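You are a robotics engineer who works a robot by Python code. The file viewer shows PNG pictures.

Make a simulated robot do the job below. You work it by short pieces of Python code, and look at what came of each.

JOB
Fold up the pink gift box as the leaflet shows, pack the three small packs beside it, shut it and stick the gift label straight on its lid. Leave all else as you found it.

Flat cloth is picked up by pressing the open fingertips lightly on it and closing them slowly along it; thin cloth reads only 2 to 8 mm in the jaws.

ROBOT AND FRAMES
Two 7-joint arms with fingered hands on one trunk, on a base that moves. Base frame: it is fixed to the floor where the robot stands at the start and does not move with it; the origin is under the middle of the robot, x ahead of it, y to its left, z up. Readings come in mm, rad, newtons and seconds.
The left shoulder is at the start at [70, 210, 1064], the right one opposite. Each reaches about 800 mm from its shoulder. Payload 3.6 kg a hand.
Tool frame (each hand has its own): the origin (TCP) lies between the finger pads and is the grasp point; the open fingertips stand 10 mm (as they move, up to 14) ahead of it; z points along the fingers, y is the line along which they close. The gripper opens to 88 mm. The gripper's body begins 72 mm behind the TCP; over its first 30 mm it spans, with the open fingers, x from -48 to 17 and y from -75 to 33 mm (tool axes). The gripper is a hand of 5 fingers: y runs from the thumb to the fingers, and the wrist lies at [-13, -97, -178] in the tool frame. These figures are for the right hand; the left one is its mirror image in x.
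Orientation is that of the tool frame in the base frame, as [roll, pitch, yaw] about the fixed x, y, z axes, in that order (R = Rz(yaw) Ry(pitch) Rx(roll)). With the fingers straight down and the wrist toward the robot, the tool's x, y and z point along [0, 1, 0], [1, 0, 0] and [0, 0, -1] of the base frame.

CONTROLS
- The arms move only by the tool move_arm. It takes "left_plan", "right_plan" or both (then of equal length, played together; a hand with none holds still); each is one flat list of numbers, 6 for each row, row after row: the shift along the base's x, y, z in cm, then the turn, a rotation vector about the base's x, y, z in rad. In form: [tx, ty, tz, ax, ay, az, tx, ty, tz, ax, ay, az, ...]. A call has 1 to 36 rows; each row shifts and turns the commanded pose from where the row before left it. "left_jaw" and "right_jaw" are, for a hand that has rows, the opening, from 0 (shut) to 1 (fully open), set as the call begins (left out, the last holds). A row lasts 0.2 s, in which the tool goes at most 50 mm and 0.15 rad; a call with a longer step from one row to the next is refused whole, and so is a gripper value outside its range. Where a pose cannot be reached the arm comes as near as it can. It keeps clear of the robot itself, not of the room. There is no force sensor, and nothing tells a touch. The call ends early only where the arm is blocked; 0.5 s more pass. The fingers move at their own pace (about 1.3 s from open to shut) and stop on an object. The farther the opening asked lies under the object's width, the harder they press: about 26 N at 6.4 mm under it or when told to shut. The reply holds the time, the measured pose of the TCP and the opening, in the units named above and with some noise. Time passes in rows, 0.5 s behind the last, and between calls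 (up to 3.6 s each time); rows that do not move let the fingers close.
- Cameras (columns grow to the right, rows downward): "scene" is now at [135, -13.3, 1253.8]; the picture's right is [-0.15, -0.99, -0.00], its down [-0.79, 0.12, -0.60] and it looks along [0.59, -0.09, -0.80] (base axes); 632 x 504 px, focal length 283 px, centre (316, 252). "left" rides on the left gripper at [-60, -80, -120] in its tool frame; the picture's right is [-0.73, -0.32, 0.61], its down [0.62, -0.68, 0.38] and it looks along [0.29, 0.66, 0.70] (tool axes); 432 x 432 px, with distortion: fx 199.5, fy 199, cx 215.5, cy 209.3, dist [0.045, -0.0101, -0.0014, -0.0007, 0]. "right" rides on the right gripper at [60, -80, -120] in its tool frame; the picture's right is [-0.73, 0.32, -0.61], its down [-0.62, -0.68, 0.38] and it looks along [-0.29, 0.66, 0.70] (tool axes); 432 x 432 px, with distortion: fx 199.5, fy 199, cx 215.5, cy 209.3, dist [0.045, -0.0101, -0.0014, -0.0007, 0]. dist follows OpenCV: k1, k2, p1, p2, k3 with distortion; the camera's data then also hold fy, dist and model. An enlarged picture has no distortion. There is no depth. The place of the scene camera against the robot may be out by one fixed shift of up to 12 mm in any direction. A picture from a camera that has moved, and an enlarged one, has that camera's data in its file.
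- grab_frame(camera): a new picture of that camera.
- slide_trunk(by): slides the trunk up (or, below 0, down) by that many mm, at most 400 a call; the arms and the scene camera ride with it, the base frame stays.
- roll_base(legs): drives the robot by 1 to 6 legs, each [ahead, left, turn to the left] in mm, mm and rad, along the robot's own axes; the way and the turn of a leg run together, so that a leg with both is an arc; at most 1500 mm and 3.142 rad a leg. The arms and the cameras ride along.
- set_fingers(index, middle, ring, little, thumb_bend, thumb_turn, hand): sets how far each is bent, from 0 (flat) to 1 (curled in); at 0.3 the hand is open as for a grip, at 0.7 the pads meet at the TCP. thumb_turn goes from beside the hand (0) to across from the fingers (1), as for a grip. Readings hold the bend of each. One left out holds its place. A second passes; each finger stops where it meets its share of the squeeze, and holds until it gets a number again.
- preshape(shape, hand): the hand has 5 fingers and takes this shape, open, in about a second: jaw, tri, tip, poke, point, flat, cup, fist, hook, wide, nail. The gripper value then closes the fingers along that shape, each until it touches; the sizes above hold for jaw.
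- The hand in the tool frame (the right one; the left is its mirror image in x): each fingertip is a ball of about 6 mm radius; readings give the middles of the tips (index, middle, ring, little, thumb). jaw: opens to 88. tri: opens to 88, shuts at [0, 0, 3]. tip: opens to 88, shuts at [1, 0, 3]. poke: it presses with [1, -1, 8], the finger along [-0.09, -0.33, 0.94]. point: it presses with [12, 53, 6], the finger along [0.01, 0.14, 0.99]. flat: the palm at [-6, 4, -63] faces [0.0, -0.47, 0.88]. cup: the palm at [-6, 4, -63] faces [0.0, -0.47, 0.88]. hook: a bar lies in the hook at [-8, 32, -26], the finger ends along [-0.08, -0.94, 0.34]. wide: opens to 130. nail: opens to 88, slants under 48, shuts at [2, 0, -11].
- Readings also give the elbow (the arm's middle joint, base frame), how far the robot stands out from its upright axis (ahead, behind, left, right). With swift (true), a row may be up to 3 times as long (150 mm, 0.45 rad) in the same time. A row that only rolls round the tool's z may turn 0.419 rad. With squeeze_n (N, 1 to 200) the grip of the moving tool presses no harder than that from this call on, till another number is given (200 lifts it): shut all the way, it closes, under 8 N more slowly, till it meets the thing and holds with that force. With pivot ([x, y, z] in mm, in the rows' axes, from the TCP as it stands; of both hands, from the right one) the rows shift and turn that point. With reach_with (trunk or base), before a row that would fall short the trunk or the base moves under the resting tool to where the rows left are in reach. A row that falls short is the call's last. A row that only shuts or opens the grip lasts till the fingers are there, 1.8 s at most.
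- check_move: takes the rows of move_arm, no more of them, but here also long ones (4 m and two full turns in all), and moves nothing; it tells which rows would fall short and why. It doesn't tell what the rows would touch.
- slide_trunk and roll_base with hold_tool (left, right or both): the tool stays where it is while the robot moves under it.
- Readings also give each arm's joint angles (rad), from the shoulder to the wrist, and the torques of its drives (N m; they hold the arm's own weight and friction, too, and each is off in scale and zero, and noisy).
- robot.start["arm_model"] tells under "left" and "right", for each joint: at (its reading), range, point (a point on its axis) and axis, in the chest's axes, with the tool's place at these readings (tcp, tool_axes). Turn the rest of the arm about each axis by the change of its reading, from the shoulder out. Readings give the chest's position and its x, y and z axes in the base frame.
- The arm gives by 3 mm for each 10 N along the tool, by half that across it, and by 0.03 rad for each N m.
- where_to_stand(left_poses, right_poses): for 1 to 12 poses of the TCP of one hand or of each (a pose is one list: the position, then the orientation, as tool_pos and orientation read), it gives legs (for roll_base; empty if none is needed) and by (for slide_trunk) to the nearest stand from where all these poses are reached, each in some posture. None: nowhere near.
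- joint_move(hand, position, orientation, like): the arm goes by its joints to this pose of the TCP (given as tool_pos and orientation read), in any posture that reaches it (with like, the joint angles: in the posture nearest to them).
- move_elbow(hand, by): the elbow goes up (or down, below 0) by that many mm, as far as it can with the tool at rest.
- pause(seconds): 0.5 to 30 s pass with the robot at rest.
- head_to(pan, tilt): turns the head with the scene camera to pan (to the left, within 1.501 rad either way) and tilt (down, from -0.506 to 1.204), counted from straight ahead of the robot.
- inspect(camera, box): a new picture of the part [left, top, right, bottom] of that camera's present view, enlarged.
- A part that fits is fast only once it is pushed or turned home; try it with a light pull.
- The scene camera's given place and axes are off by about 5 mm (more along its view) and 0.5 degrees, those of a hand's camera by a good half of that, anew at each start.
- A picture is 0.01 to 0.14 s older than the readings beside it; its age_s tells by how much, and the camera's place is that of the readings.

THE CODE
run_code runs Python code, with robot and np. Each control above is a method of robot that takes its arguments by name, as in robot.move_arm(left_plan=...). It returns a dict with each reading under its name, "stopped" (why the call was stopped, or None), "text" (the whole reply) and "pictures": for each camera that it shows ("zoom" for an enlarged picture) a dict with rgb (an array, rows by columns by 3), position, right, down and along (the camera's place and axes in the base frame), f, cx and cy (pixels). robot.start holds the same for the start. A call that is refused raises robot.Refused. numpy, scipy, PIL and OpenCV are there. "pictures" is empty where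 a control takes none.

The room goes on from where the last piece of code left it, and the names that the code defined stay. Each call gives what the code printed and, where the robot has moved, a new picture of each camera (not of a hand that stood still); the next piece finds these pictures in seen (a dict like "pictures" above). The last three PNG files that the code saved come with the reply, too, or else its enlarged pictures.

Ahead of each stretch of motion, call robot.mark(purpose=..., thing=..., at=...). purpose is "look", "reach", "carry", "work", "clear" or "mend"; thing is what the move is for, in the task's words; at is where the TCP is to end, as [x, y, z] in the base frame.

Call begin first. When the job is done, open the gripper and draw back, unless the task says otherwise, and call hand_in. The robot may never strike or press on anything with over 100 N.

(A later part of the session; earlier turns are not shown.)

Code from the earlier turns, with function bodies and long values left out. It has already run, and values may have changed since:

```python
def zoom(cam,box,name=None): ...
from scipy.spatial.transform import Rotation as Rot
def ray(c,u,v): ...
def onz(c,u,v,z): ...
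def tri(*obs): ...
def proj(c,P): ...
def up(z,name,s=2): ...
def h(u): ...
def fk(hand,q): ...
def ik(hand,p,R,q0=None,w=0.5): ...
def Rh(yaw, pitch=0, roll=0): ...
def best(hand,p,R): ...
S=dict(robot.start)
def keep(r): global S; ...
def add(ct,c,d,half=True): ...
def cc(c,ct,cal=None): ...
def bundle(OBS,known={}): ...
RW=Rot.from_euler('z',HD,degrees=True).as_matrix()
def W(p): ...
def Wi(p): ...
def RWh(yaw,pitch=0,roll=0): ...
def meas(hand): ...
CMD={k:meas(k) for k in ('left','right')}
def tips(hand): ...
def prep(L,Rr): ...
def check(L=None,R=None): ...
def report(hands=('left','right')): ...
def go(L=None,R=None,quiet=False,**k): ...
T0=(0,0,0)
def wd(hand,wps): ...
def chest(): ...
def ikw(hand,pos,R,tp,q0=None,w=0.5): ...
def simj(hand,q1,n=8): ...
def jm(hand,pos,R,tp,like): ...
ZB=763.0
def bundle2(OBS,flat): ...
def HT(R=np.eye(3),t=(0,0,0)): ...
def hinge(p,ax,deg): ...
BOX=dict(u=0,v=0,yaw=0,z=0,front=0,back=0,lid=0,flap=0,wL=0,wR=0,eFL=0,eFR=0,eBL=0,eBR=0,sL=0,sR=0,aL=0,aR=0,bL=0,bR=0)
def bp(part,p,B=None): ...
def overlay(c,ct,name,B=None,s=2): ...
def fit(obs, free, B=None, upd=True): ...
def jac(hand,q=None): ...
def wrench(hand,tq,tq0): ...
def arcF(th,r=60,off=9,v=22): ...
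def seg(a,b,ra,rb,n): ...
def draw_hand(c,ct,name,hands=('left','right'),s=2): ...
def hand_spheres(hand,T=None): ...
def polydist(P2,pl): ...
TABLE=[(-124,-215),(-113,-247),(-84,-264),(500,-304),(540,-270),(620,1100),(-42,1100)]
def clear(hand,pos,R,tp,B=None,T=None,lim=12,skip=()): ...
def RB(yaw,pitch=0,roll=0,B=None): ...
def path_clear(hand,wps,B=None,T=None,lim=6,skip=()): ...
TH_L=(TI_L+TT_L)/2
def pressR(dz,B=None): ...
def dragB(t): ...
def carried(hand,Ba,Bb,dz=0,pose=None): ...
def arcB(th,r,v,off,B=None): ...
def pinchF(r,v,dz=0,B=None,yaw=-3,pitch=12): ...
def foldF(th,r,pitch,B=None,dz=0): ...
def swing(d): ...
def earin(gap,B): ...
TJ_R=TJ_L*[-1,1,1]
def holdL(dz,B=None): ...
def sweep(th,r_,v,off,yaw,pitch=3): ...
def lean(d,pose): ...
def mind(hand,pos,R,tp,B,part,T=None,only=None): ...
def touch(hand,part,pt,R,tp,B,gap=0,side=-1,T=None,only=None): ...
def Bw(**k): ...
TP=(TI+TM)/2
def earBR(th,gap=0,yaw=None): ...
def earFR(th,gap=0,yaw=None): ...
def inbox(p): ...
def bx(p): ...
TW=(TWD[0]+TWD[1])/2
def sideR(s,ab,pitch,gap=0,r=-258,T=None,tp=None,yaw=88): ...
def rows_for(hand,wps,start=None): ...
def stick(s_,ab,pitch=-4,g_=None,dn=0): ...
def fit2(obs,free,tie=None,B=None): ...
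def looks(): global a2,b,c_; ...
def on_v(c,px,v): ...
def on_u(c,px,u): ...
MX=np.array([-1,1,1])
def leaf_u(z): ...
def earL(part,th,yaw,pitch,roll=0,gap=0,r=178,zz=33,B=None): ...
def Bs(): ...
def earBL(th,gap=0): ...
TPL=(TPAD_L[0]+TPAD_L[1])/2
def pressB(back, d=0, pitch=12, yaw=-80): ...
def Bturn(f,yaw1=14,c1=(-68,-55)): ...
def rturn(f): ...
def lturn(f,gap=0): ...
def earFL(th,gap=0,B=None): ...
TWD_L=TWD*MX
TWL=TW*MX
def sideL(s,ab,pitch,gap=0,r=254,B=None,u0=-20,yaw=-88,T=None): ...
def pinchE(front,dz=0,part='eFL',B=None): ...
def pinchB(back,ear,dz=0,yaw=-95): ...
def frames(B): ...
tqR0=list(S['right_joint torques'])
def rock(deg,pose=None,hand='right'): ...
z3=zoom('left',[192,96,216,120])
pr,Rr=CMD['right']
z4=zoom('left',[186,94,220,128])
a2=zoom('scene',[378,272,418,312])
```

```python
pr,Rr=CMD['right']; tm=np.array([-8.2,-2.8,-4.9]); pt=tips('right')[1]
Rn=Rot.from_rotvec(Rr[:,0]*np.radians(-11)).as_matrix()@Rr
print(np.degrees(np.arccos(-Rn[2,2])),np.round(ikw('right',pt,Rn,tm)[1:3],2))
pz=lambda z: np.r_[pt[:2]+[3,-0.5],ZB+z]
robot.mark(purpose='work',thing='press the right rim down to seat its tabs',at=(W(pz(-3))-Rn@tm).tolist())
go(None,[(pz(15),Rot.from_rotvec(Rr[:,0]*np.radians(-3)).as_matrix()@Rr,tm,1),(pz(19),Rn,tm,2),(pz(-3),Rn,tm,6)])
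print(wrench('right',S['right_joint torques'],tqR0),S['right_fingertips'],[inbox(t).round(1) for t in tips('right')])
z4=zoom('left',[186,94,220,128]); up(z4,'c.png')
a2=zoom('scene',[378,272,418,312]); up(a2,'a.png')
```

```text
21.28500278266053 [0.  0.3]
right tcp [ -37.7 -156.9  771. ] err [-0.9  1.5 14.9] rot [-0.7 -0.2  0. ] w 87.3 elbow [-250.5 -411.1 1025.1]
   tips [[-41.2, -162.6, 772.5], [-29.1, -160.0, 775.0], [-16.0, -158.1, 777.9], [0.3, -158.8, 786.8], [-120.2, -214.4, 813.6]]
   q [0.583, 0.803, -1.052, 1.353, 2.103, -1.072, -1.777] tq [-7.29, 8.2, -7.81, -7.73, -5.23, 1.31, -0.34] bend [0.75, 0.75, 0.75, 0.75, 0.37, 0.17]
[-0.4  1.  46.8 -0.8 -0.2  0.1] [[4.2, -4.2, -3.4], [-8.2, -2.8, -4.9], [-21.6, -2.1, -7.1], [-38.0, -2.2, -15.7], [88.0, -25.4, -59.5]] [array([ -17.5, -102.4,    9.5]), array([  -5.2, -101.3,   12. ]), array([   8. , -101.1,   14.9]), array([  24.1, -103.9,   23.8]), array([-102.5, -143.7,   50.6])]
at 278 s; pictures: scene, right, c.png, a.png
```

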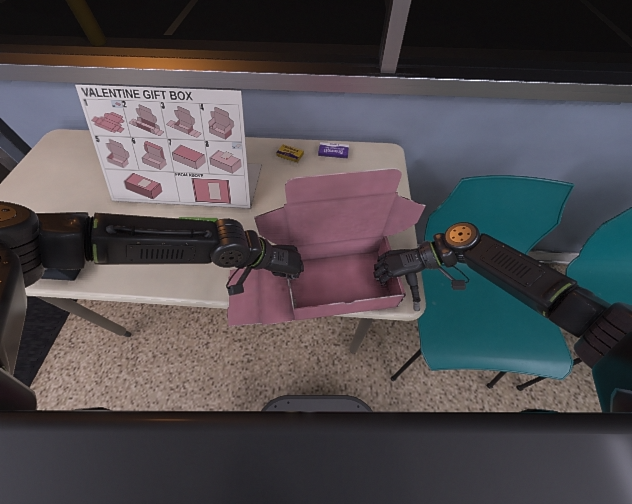

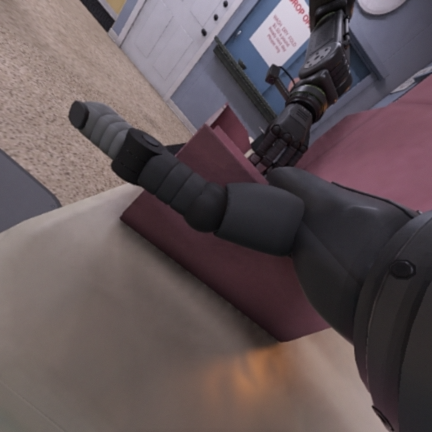

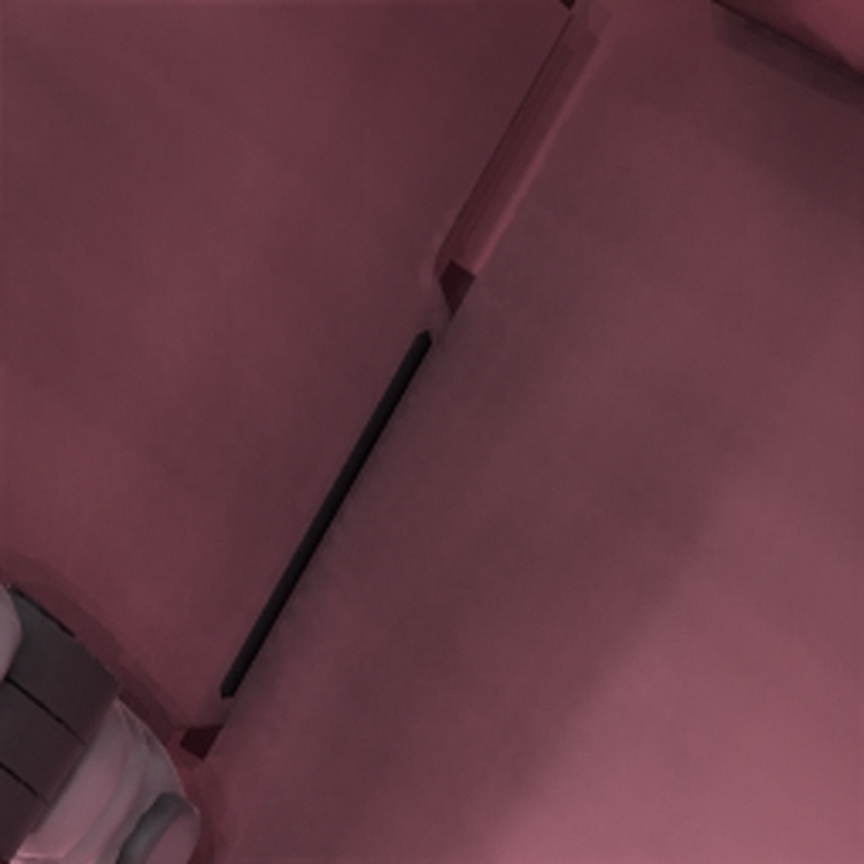

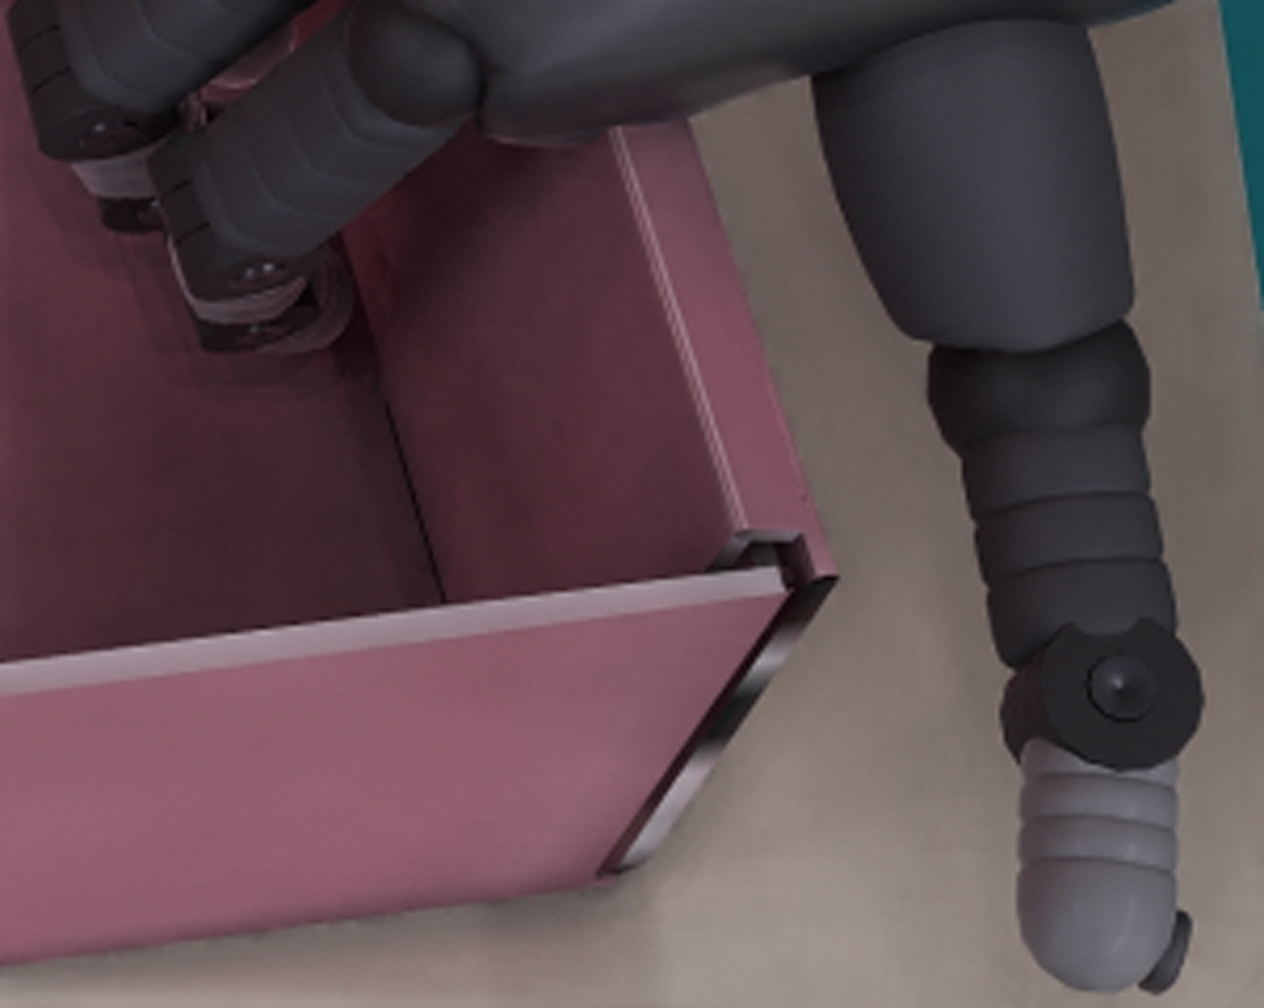

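```python
zb0=zoom('left',[112,145,136,169]); up(zb0,'b.png')
pr,Rr=CMD['right']; pl,Rl=CMD['left']
def about(part,Ba,Bb,pose):
    M=frames(Bb)[part]@np.linalg.inv(frames(Ba)[part]); p,R=pose
    return ((M@np.r_[Wi(p),1])[:3],RW@M[:3,:3]@RW.T@R,T0)
wl=about('back',Bw(back=94),Bw(back=89.5),(pl,Rl)); print(wl[0]-Wi(pl))
robot.mark(purpose='work',thing='set the back wall square and press the right rim home',at=pr.tolist())
go([(Wi(pl),Rl,T0,4),(*wl,3)],[(Wi(pr)+[0,0,17],Rr,T0,3),(Wi(pr)+[0,0,17],Rr,T0,5),(Wi(pr)+[0,0,3],Rr,T0,4)])
print(wrench('right',S['right_joint torques'],tqR0),S['right_fingertips'],[inbox(t).round(1) for t in tips('right')])
z4=zoom('left',[100,70,250,220]); up(z4,'c.png')
a2=zoom('scene',[378,272,418,312]); up(a2,'a.png')
```

```text
[2.9 0.4 4.5]
left tcp [-28.5  69.1 801.7] err [-1.   2.1 -0.6] rot [-0.3 -0.   0.2] w 0.0 elbow [-154.5  391.2 1128.5]
   tips [[-33.7, 66.1, 799.5], [-19.0, 67.1, 801.0], [-4.0, 68.8, 804.1], [5.7, 66.5, 817.0], [-27.9, 77.7, 799.0]]
   q [1.29, 0.698, -1.969, 1.765, 1.491, -0.422, -0.606] tq [10.52, 3.3, 2.38, 0.48, 0.36, -0.29, 0.18] bend [0.71, 0.71, 0.71, 0.71, 0.68, 1.0]
right tcp [ -36.7 -158.1  769.3] err [ 0.   0.2 10.2] rot [-0.5  0.   0.1] w 87.4 elbow [-253.7 -410.2 1024.9]
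   tips [[-40.2, -163.8, 770.8], [-28.1, -161.2, 773.3], [-15.0, -159.4, 776.1], [1.3, -160.0, 784.9], [-119.0, -215.8, 812.1]]
   q [0.576, 0.798, -1.042, 1.346, 2.098, -1.08, -1.78] tq [-2.06, 7.52, -3.77, -5.47, -3.53, 0.85, -0.26] bend [0.75, 0.75, 0.75, 0.75, 0.37, 0.17]
[-1.8  1.7 33.6 -0.8 -0.4 -0.2] [[4.2, -4.2, -3.4], [-8.2, -2.8, -4.9], [-21.6, -2.1, -7.1], [-38.0, -2.2, -15.7], [88.0, -25.4, -59.5]] [array([ -16.7, -103.7,    7.8]), array([  -4.4, -102.7,   10.3]), array([   8.9, -102.5,   13.1]), array([  25. , -105.2,   21.9]), array([-101.4, -145.3,   49.1])]
at 281 s; pictures: scene, left, b.png, c.png, a.png
```

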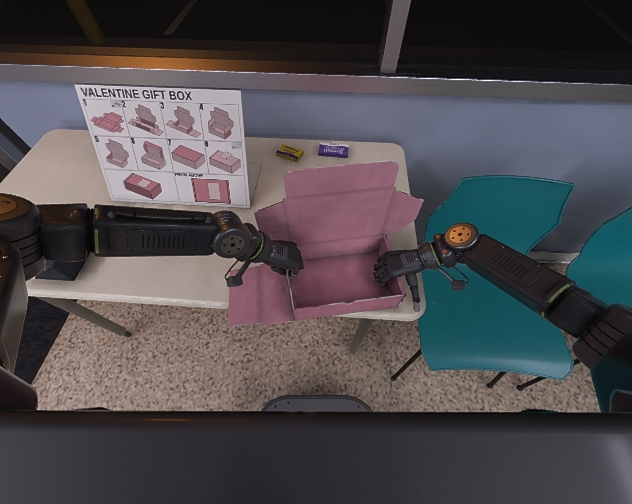

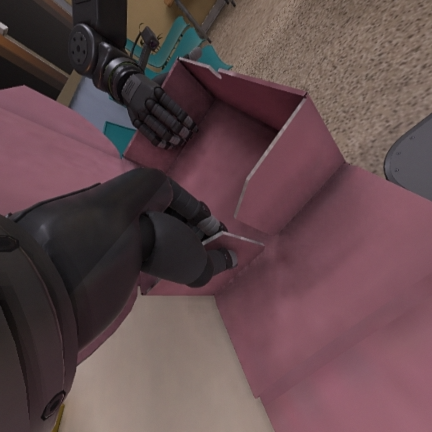

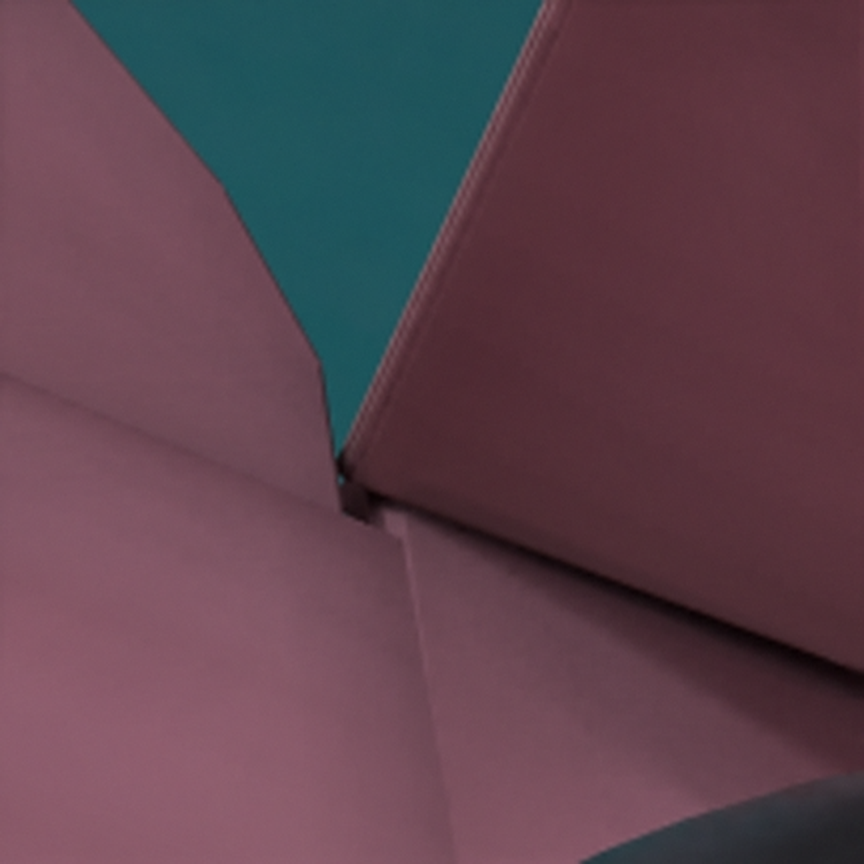

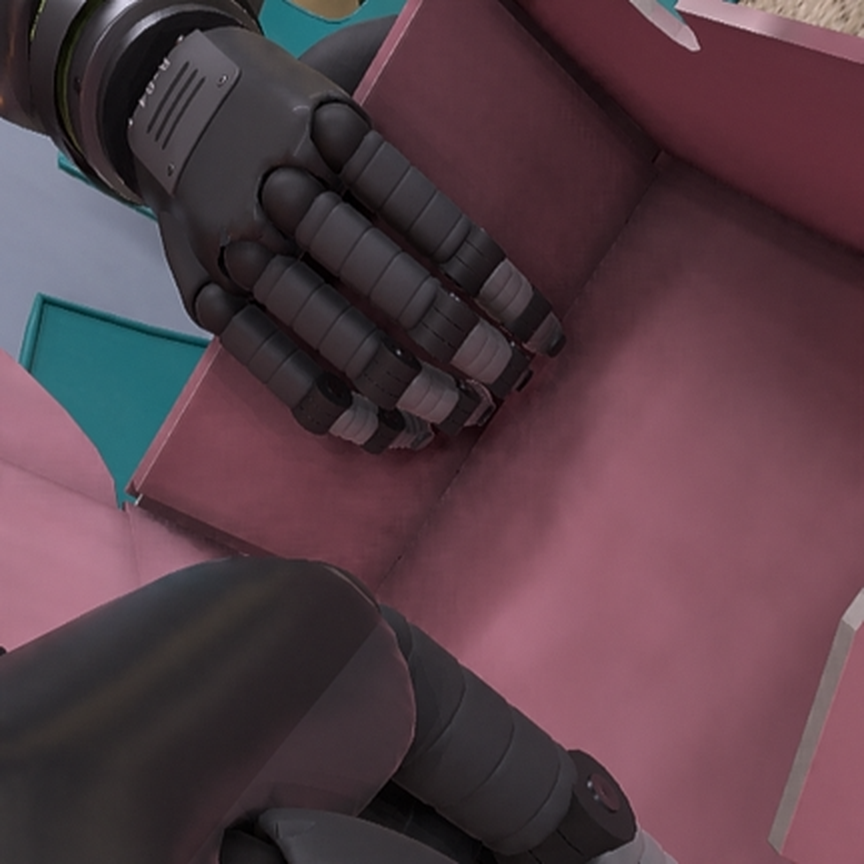

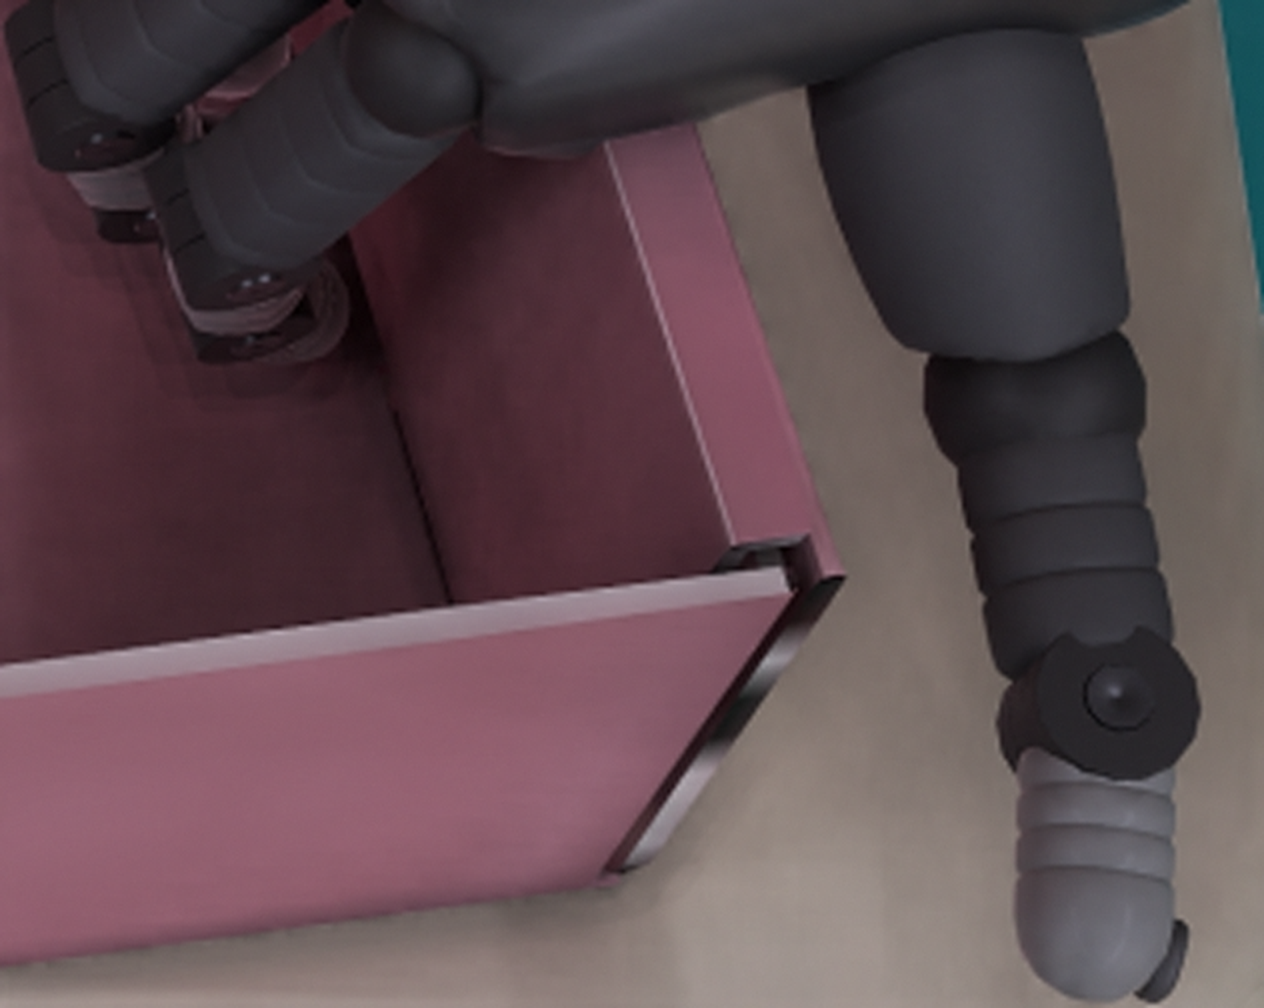

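```python
BOX.update(aR=90,bR=90,sR=90,back=89.5,front=90,u=-35.5,v=-59,yaw=7.5)
pr,Rr=CMD['right']; pl,Rl=CMD['left']
piv=np.array([0,-120.,0]); P0=bx(piv)
def Bt(f):
    B=Bw(yaw=7.5+11*f,u=0,v=0); d=P0+np.array([-4,0,0])*f-bp('base',piv,B); B.update(u=d[0],v=d[1]); return B
Rw=[(Wi(pr)+[0,0,11.5],Rr,T0,2)]+[(*carried('right',Bt(0),Bt(f),11.5,(pr,Rr)),1) for f in (0.15,0.4,0.65,0.87,1)]
Lw=[(Wi(pl),Rl,T0,2)]+[(*carried('left',Bt(0),Bt(f),0,(pl,Rl)),1) for f in (0.15,0.4,0.65,0.87,1)]
print(Bt(1)['u'],Bt(1)['v'],robot.check_move(**prep(Lw,Rw)[0])['text'][:100])
robot.mark(purpose='carry',thing='gift box: turn it so that its left side panel overhangs the table edge',at=W(Lw[-1][0]).tolist())
go(Lw,Rw); BOX.update(Bt(1))
a=zoom('scene',[215,190,445,380]); overlay(a,'scene','a.png')
z4=zoom('left',[100,70,250,220]); up(z4,'c.png')
```

```text
-61.91341570220487 -64.1745447401133 every row is in reach
left fingertips at the last pose, as now bent (base frame): [[496.0, -398.0, 7
left tcp [-78.9  62.4 801.6] err [-0.7  1.4 -0.7] rot [-0.1  0.1  0.2] w 0.0 elbow [-188.3  413.3 1096.2]
   tips [[-83.4, 58.5, 799.4], [-69.3, 62.9, 800.7], [-54.2, 68.1, 804.6], [-44.8, 66.3, 816.8], [-80.0, 71.0, 798.9]]
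   q [1.093, 0.798, -1.819, 2.012, 0.796, -0.565, 0.093] tq [8.85, 3.98, 2.37, 2.08, 0.19, -0.13, 0.12] bend [0.71, 0.71, 0.72, 0.71, 0.68, 1.0]
right tcp [ -44.7 -160.4  771.2] err [-0.5  1.6  0.6] rot [-0.5  0.4  0.1] w 87.4 elbow [-236.8 -402.2 1027.1]
   tips [[-47.0, -166.6, 772.7], [-35.7, -161.7, 775.1], [-23.1, -157.4, 777.9], [-6.9, -154.9, 786.5], [-114.0, -232.7, 814.6]]
   q [0.654, 0.756, -1.101, 1.269, 2.096, -1.253, -1.876] tq [7.48, 6.56, 2.71, 0.0, -0.91, 0.18, -0.12] bend [0.75, 0.75, 0.75, 0.75, 0.37, 0.17]
at 283 s; pictures: scene, right, left, a.png, c.png
```

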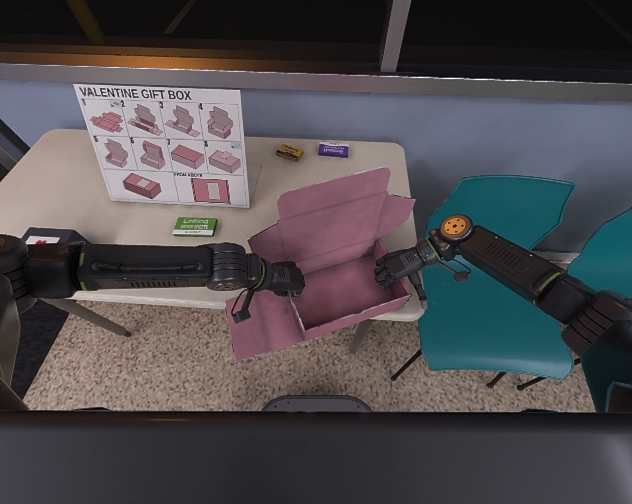

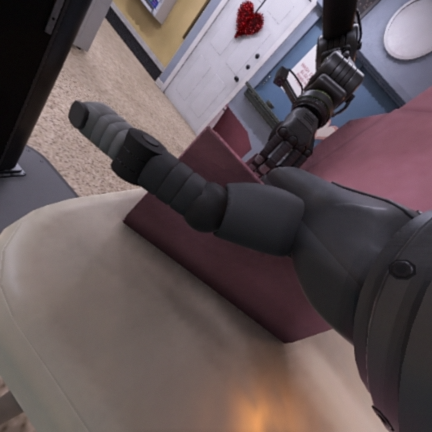

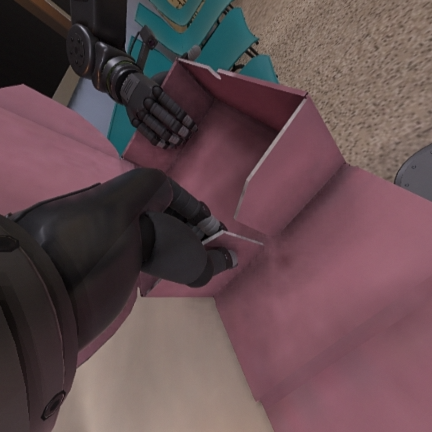

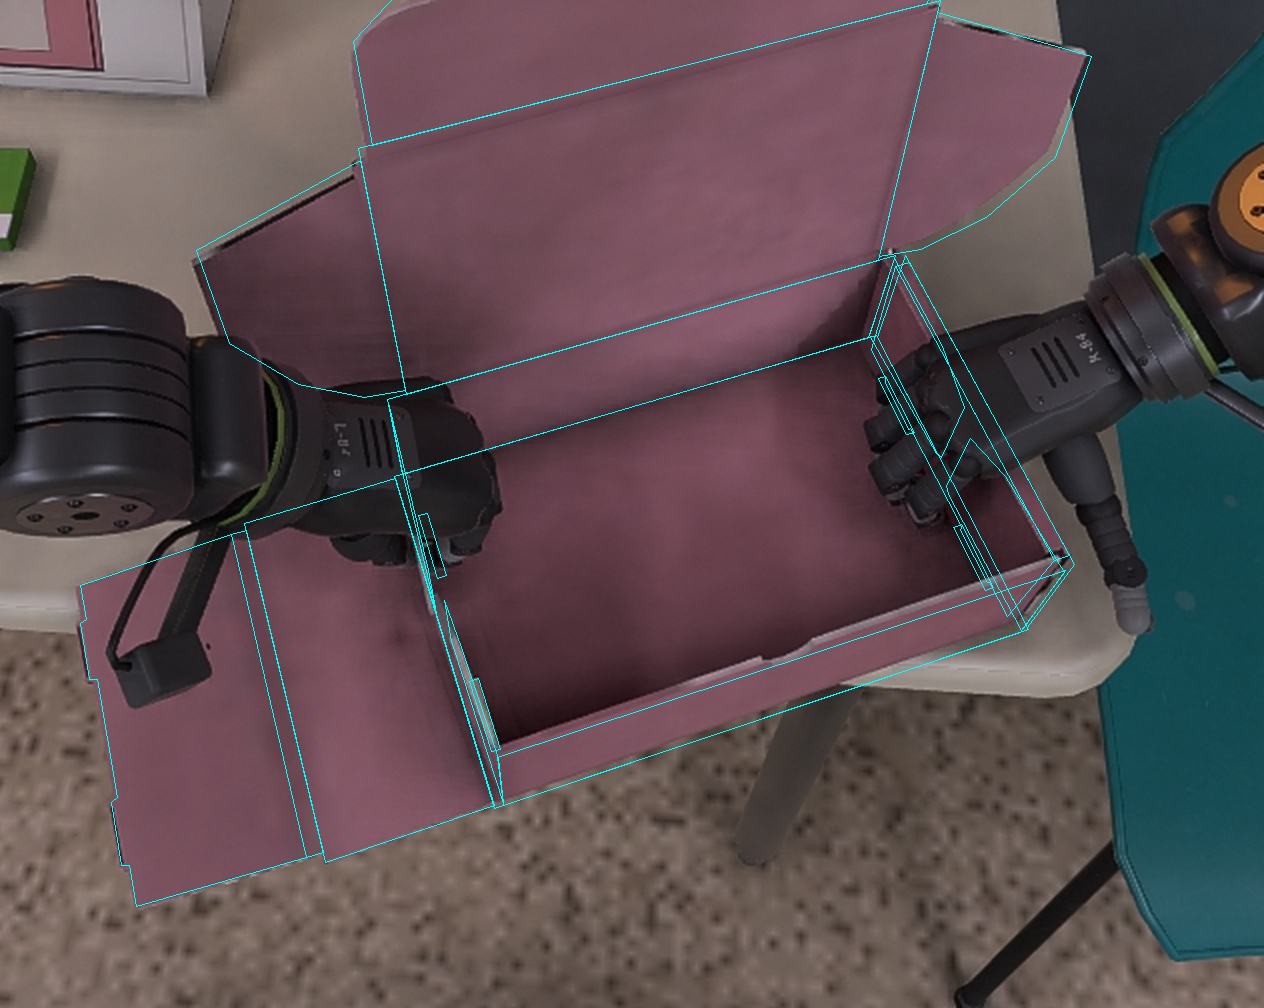

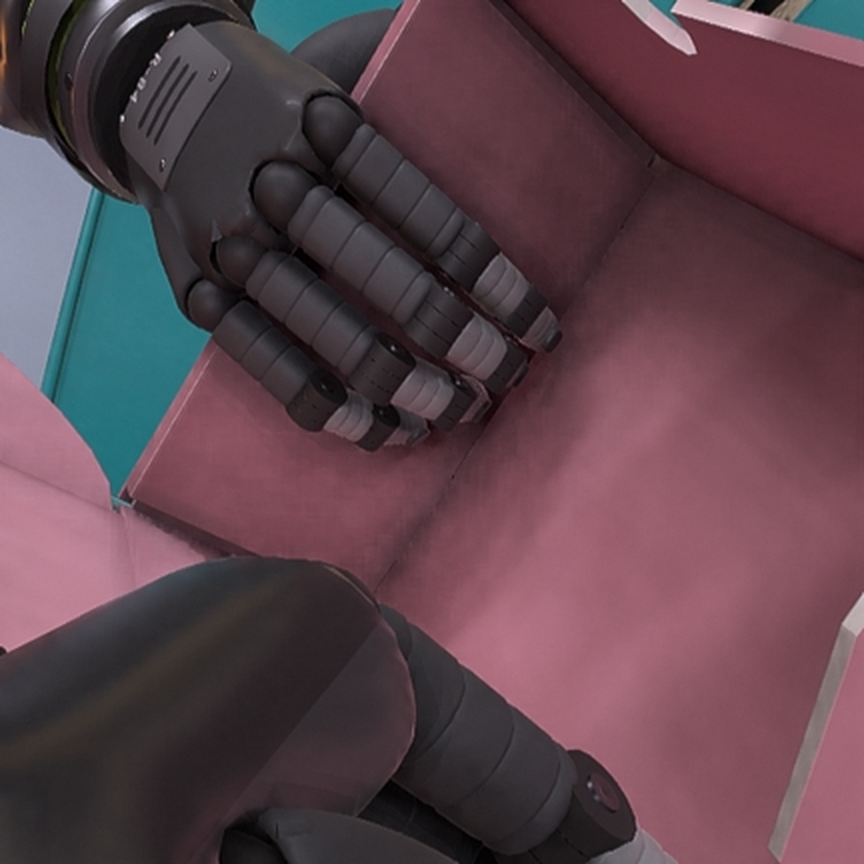

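```python
MCP=np.array([[10,22,-69],[-8,24.5,-69.6],[-25,20,-71],[-40,13,-72.]]); FLEN=[78,84,80,64]; _src_tb=np.array([3,-27,-82.])
BOX.update(front=92.5,eFL=88,eBL=90)
TH_R=np.array([1.,-0.5,1.8])
def holdR(dz,B=None): return (bp('base',(12,-42,6.0+dz),B),RB(72,0,0,B),TH_R)
pr,Rr=CMD['right']
Rw=[(Wi(pr)+bx((0,4,30))-bx((0,0,0)),RB(90,16),T0,2),(bx((0,-92,88)),RB(84,4),T0,2),(bx((8,-48,84)),RB(76,0),T0,2),(*holdR(22),2),(*holdR(2),1),(*holdR(-6),2)]
path_clear('right',Rw,T=TJ_R,lim=6)
print(robot.check_move(**prep(None,Rw)[0])['text'][:100])
robot.mark(purpose='reach',thing='floor of the gift box, to hold it down',at=(W(Rw[-1][0])-Rw[-1][1]@TH_R).tolist())
```

```text
right 1 {'aR:palm': 5.1, 'table:thumb': 1.1}
   right 5 {'sR:thumb': 4.8, 'aR:thumb': 1.3, 'bR:thumb': 4.1}
   right 9 {'base:f1': 0.7, 'base:f2': 3.8, 'base:f0': 1.6, 'base:thumb': 1.9, 'table:f1': 3.2, 'table:f0': 4.1, 'table:thumb': 4.4}
   right 10 {'base:f1': -3.3, 'base:f2': -0.2, 'base:f0': -2.4, 'base:thumb': -2.1, 'table:f1': -0.8, 'table:f2': 2.3, 'table:f0': 0.1, 'table:thumb': 0.4}
   right 11 {'base:f1': -6.3, 'base:f2': -4.2, 'base:f0': -6.3, 'base:thumb': -6.1, 'table:f1': -4.8, 'table:f2': -1.7, 'table:f0': -3.9, 'table:thumb': -3.6}
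every row is in reach
right fingertips at the last pose, as now bent (base frame): [[570.0, -551.0,
at 283 s; pictures: scene
```

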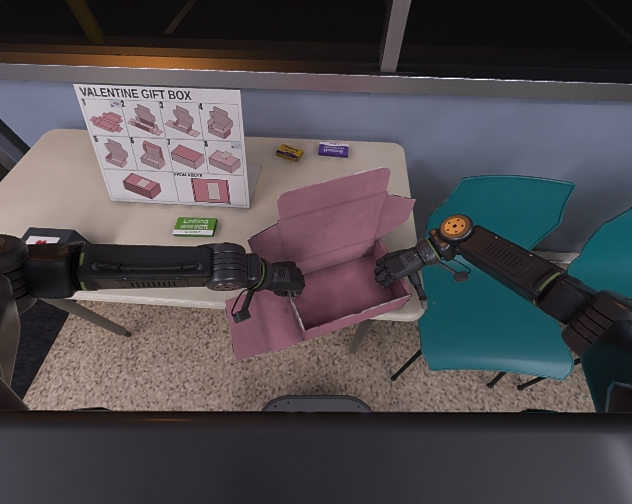

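```python
import inspect as _ins
print(TW,TWL,TH_R,TH_L,TP,TPL,TABLE,MX)
print(TWD_L)
for cam in ['scene','left','right']:
    c=robot.grab_frame(camera=cam)['pictures'][cam]; globals()['c_'+cam]=c
    overlay(c,cam,cam+'.png')
```

```text
[ -1.4  70.3 -11.5] [  1.4  70.3 -11.5] [ 1.  -0.5  1.8] [-2.6 -0.9  1.5] [  0.2  85.9 -19.4] [  0.5  85.6 -19. ] [(-124, -215), (-113, -247), (-84, -264), (500, -304), (540, -270), (620, 1100), (-42, 1100)] [-1  1  1]
[[ -5.7  69.3 -12.1]
 [  8.5  71.4 -10.9]
 [ 24.8  66.   -9.9]
 [ 38.9  66.  -27. ]
 [ -9.7 -69.6 -11.1]]
at 283 s; pictures: scene.png, left.png, right.png
```

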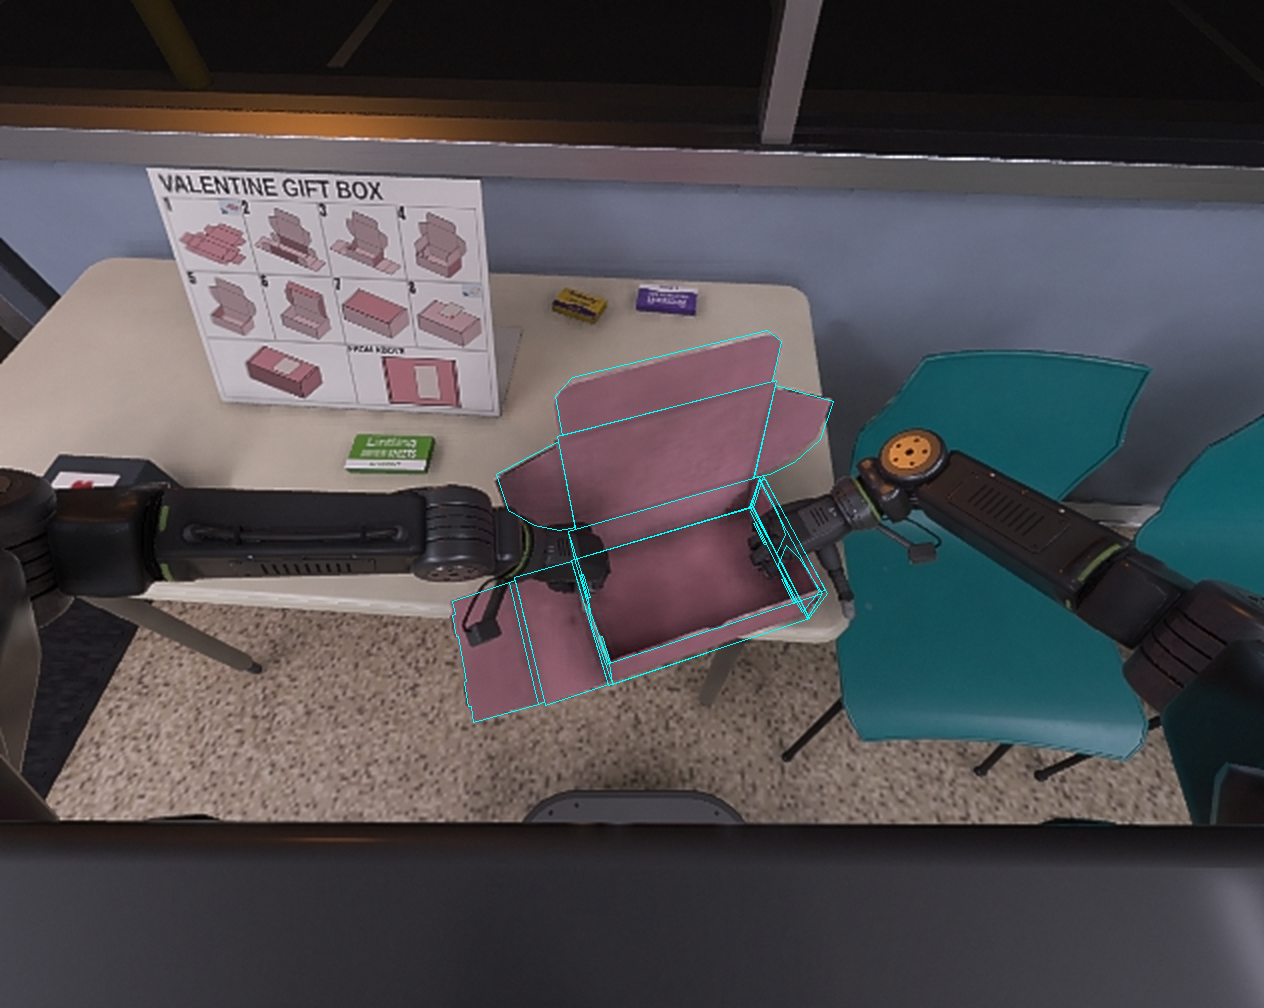

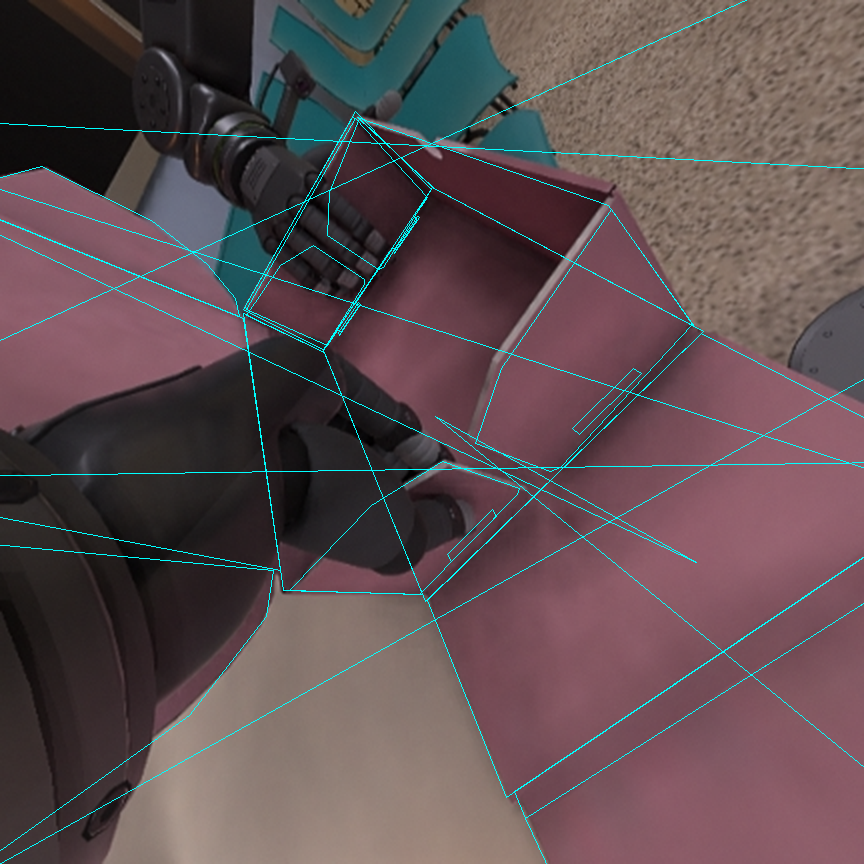

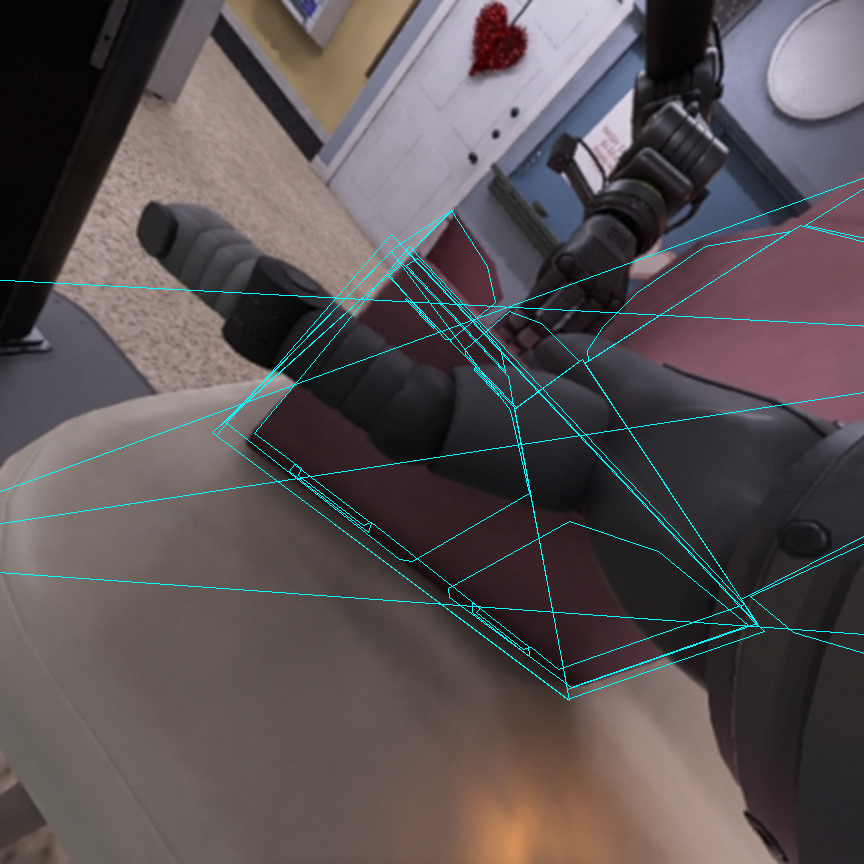

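```python
Rw=[(w[0]+np.array([0,0,8 if i in (1,2) else 0]),)+tuple(w[1:]) for i,w in enumerate(Rw)]
robot.mark(purpose='reach',thing='pink gift box floor (hold it down)',at=[float(x) for x in W(Rw[-1][0])])
tq0=np.array(S['right_joint_torques']) if 'right_joint_torques' in S else None
print([k for k in S if 'right' in k])
r=go(None,Rw,right_jaw=0.68)
print(np.array([inbox(t) for t in tips('right')]).round(1))
```

```text
['right_tool_pos', 'right_orientation', 'right_grip_width', 'right_shape', 'right_bend', 'right_fingertips', 'right_joint angles', 'right_joint torques', 'right_elbow', "right joints allow a turn about the tool's z of", 'right hand out of reach, approached as far as the arm can', 'stopped in row 4 (right hand)']
right tcp [-37.4 -99.1 771. ] err [-1.2  0.6  6.2] rot [1.4 0.3 0. ] w 89.1 elbow [-221.2 -395.9 1034.4]
   tips [[-42.8, -51.0, 769.7], [-28.8, -49.0, 769.6], [-15.2, -49.4, 771.8], [-1.3, -51.2, 787.8], [-37.0, -150.0, 768.4]]
   q [0.742, 0.749, -1.274, 1.625, 1.531, -0.862, -0.988] tq [2.67, 3.99, -0.28, -1.67, -1.26, -0.44, -0.19] bend [0.31, 0.3, 0.3, 0.3, 0.34, 0.97]
[[ 22.3   6.4   6.7]
 [ 36.2   3.9   6.6]
 [ 49.   -0.8   8.8]
 [ 61.6  -6.9  24.8]
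 [ -3.6 -89.3   5.4]]
at 286 s; pictures: scene, right
```

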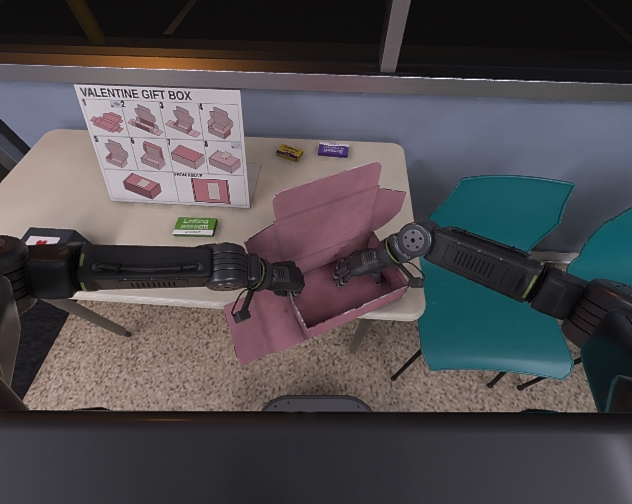

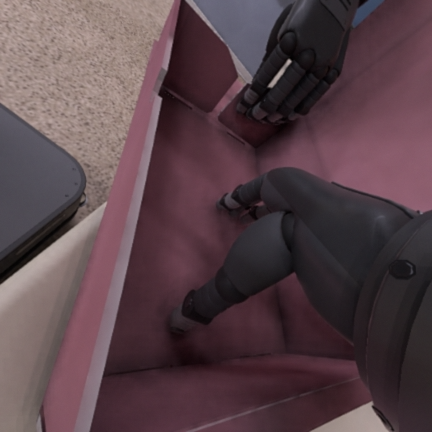

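```python
for cam in ['scene','left','right']:
    c=robot.grab_frame(camera=cam)['pictures'][cam]; globals()['c_'+cam]=c
z=zoom('scene',[200,140,440,380]); 
overlay(z,'scene','scene.png'); overlay(c_left,'left','left.png'); overlay(c_right,'right','right.png')
print(z['rgb'].shape)
```

```text
(504, 632, 3)
at 286 s; pictures: scene.png, left.png, right.png
```

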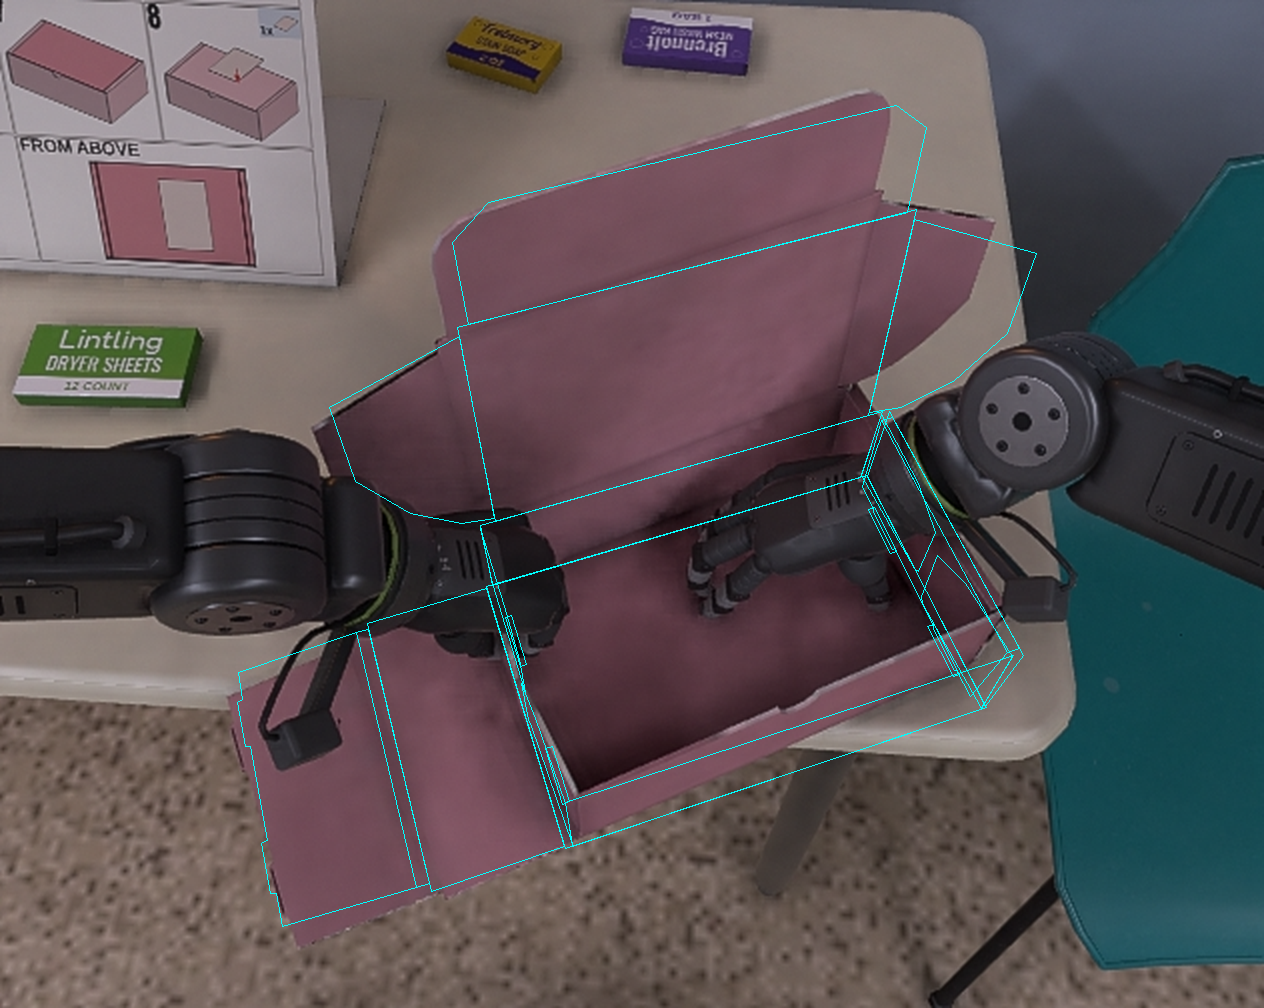

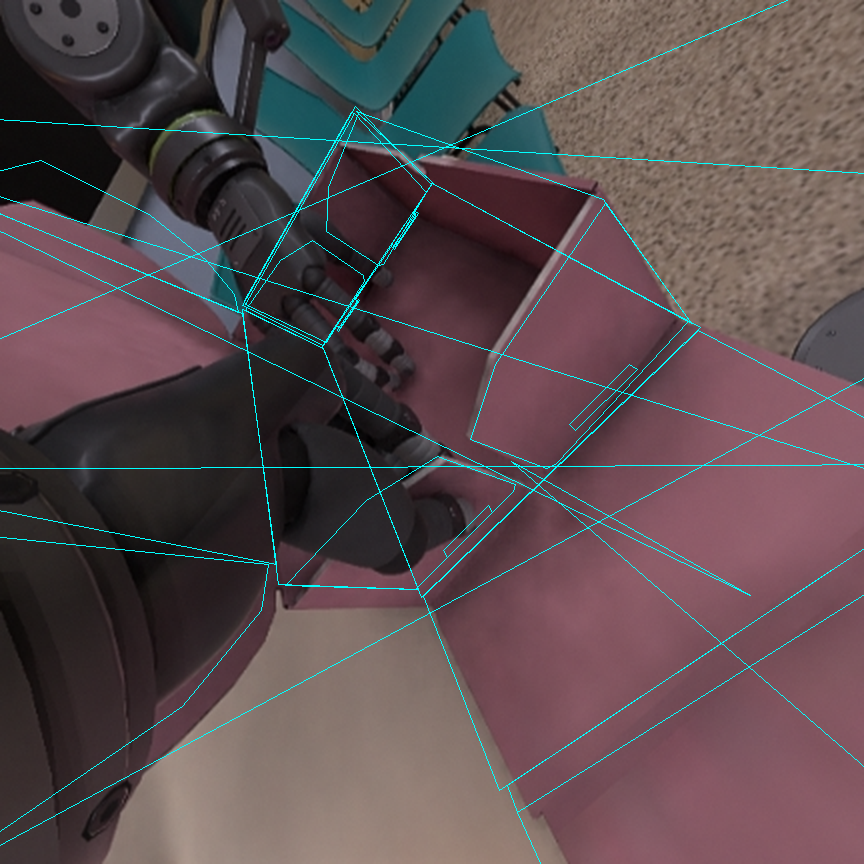

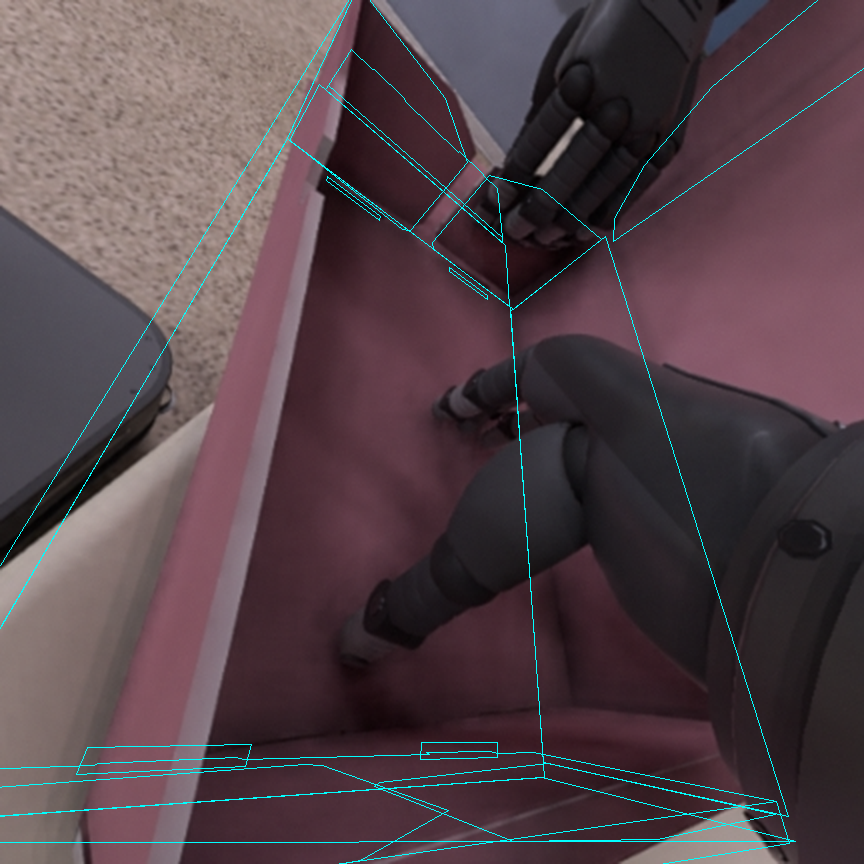

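```python
obs=[(z,'scene','bL',(-73,274),(298,945)),(z,'scene','bL',(73,274),(229,694)),(z,'scene','front',(-152,120.5),(579,797)),(z,'scene','front',(-152,-120.5),(1003,612)),
(z,'scene','back',(153,-120.5),(853,383)),(z,'scene','wL',(279,176),(313,428)),(z,'scene','flap',(374,-90),(868,89)),(z,'scene','flap',(374,90),(462,217)),
(c_left,'left','base',(81,124.5),(428,606)),(c_left,'left','base',(-81,124.5),(697,328)),(c_left,'left','front',(-152,120.5),(600,184)),(c_left,'left','front',(-152,-120.5),(340,145)),(c_left,'left','back',(153,120.5),(284,607))]
B=fit2(obs,['u','v','yaw','front','back','lid','sL'])
overlay(z,'scene','scene.png',B); overlay(c_left,'left','left.png',B); overlay(c_right,'right','right.png',B)
```

```text
{'u': -52.7, 'v': -59.4, 'yaw': 23.7, 'front': 92.1, 'back': 88.6, 'lid': -1.0, 'sL': 2.3} res mm [-1.1  1.5 -1.6  0.7 -0.8  1.1 -0.5  2.6 -1.3  1.9  0.1 -0.2 -2.1  1.3  2.5 -0.6  0.9  3.1 -4.5 -4.3 -3.4  2.3 -2.3 -3.4 -1.5 -0.1]
at 286 s; pictures: scene.png, left.png, right.png
```

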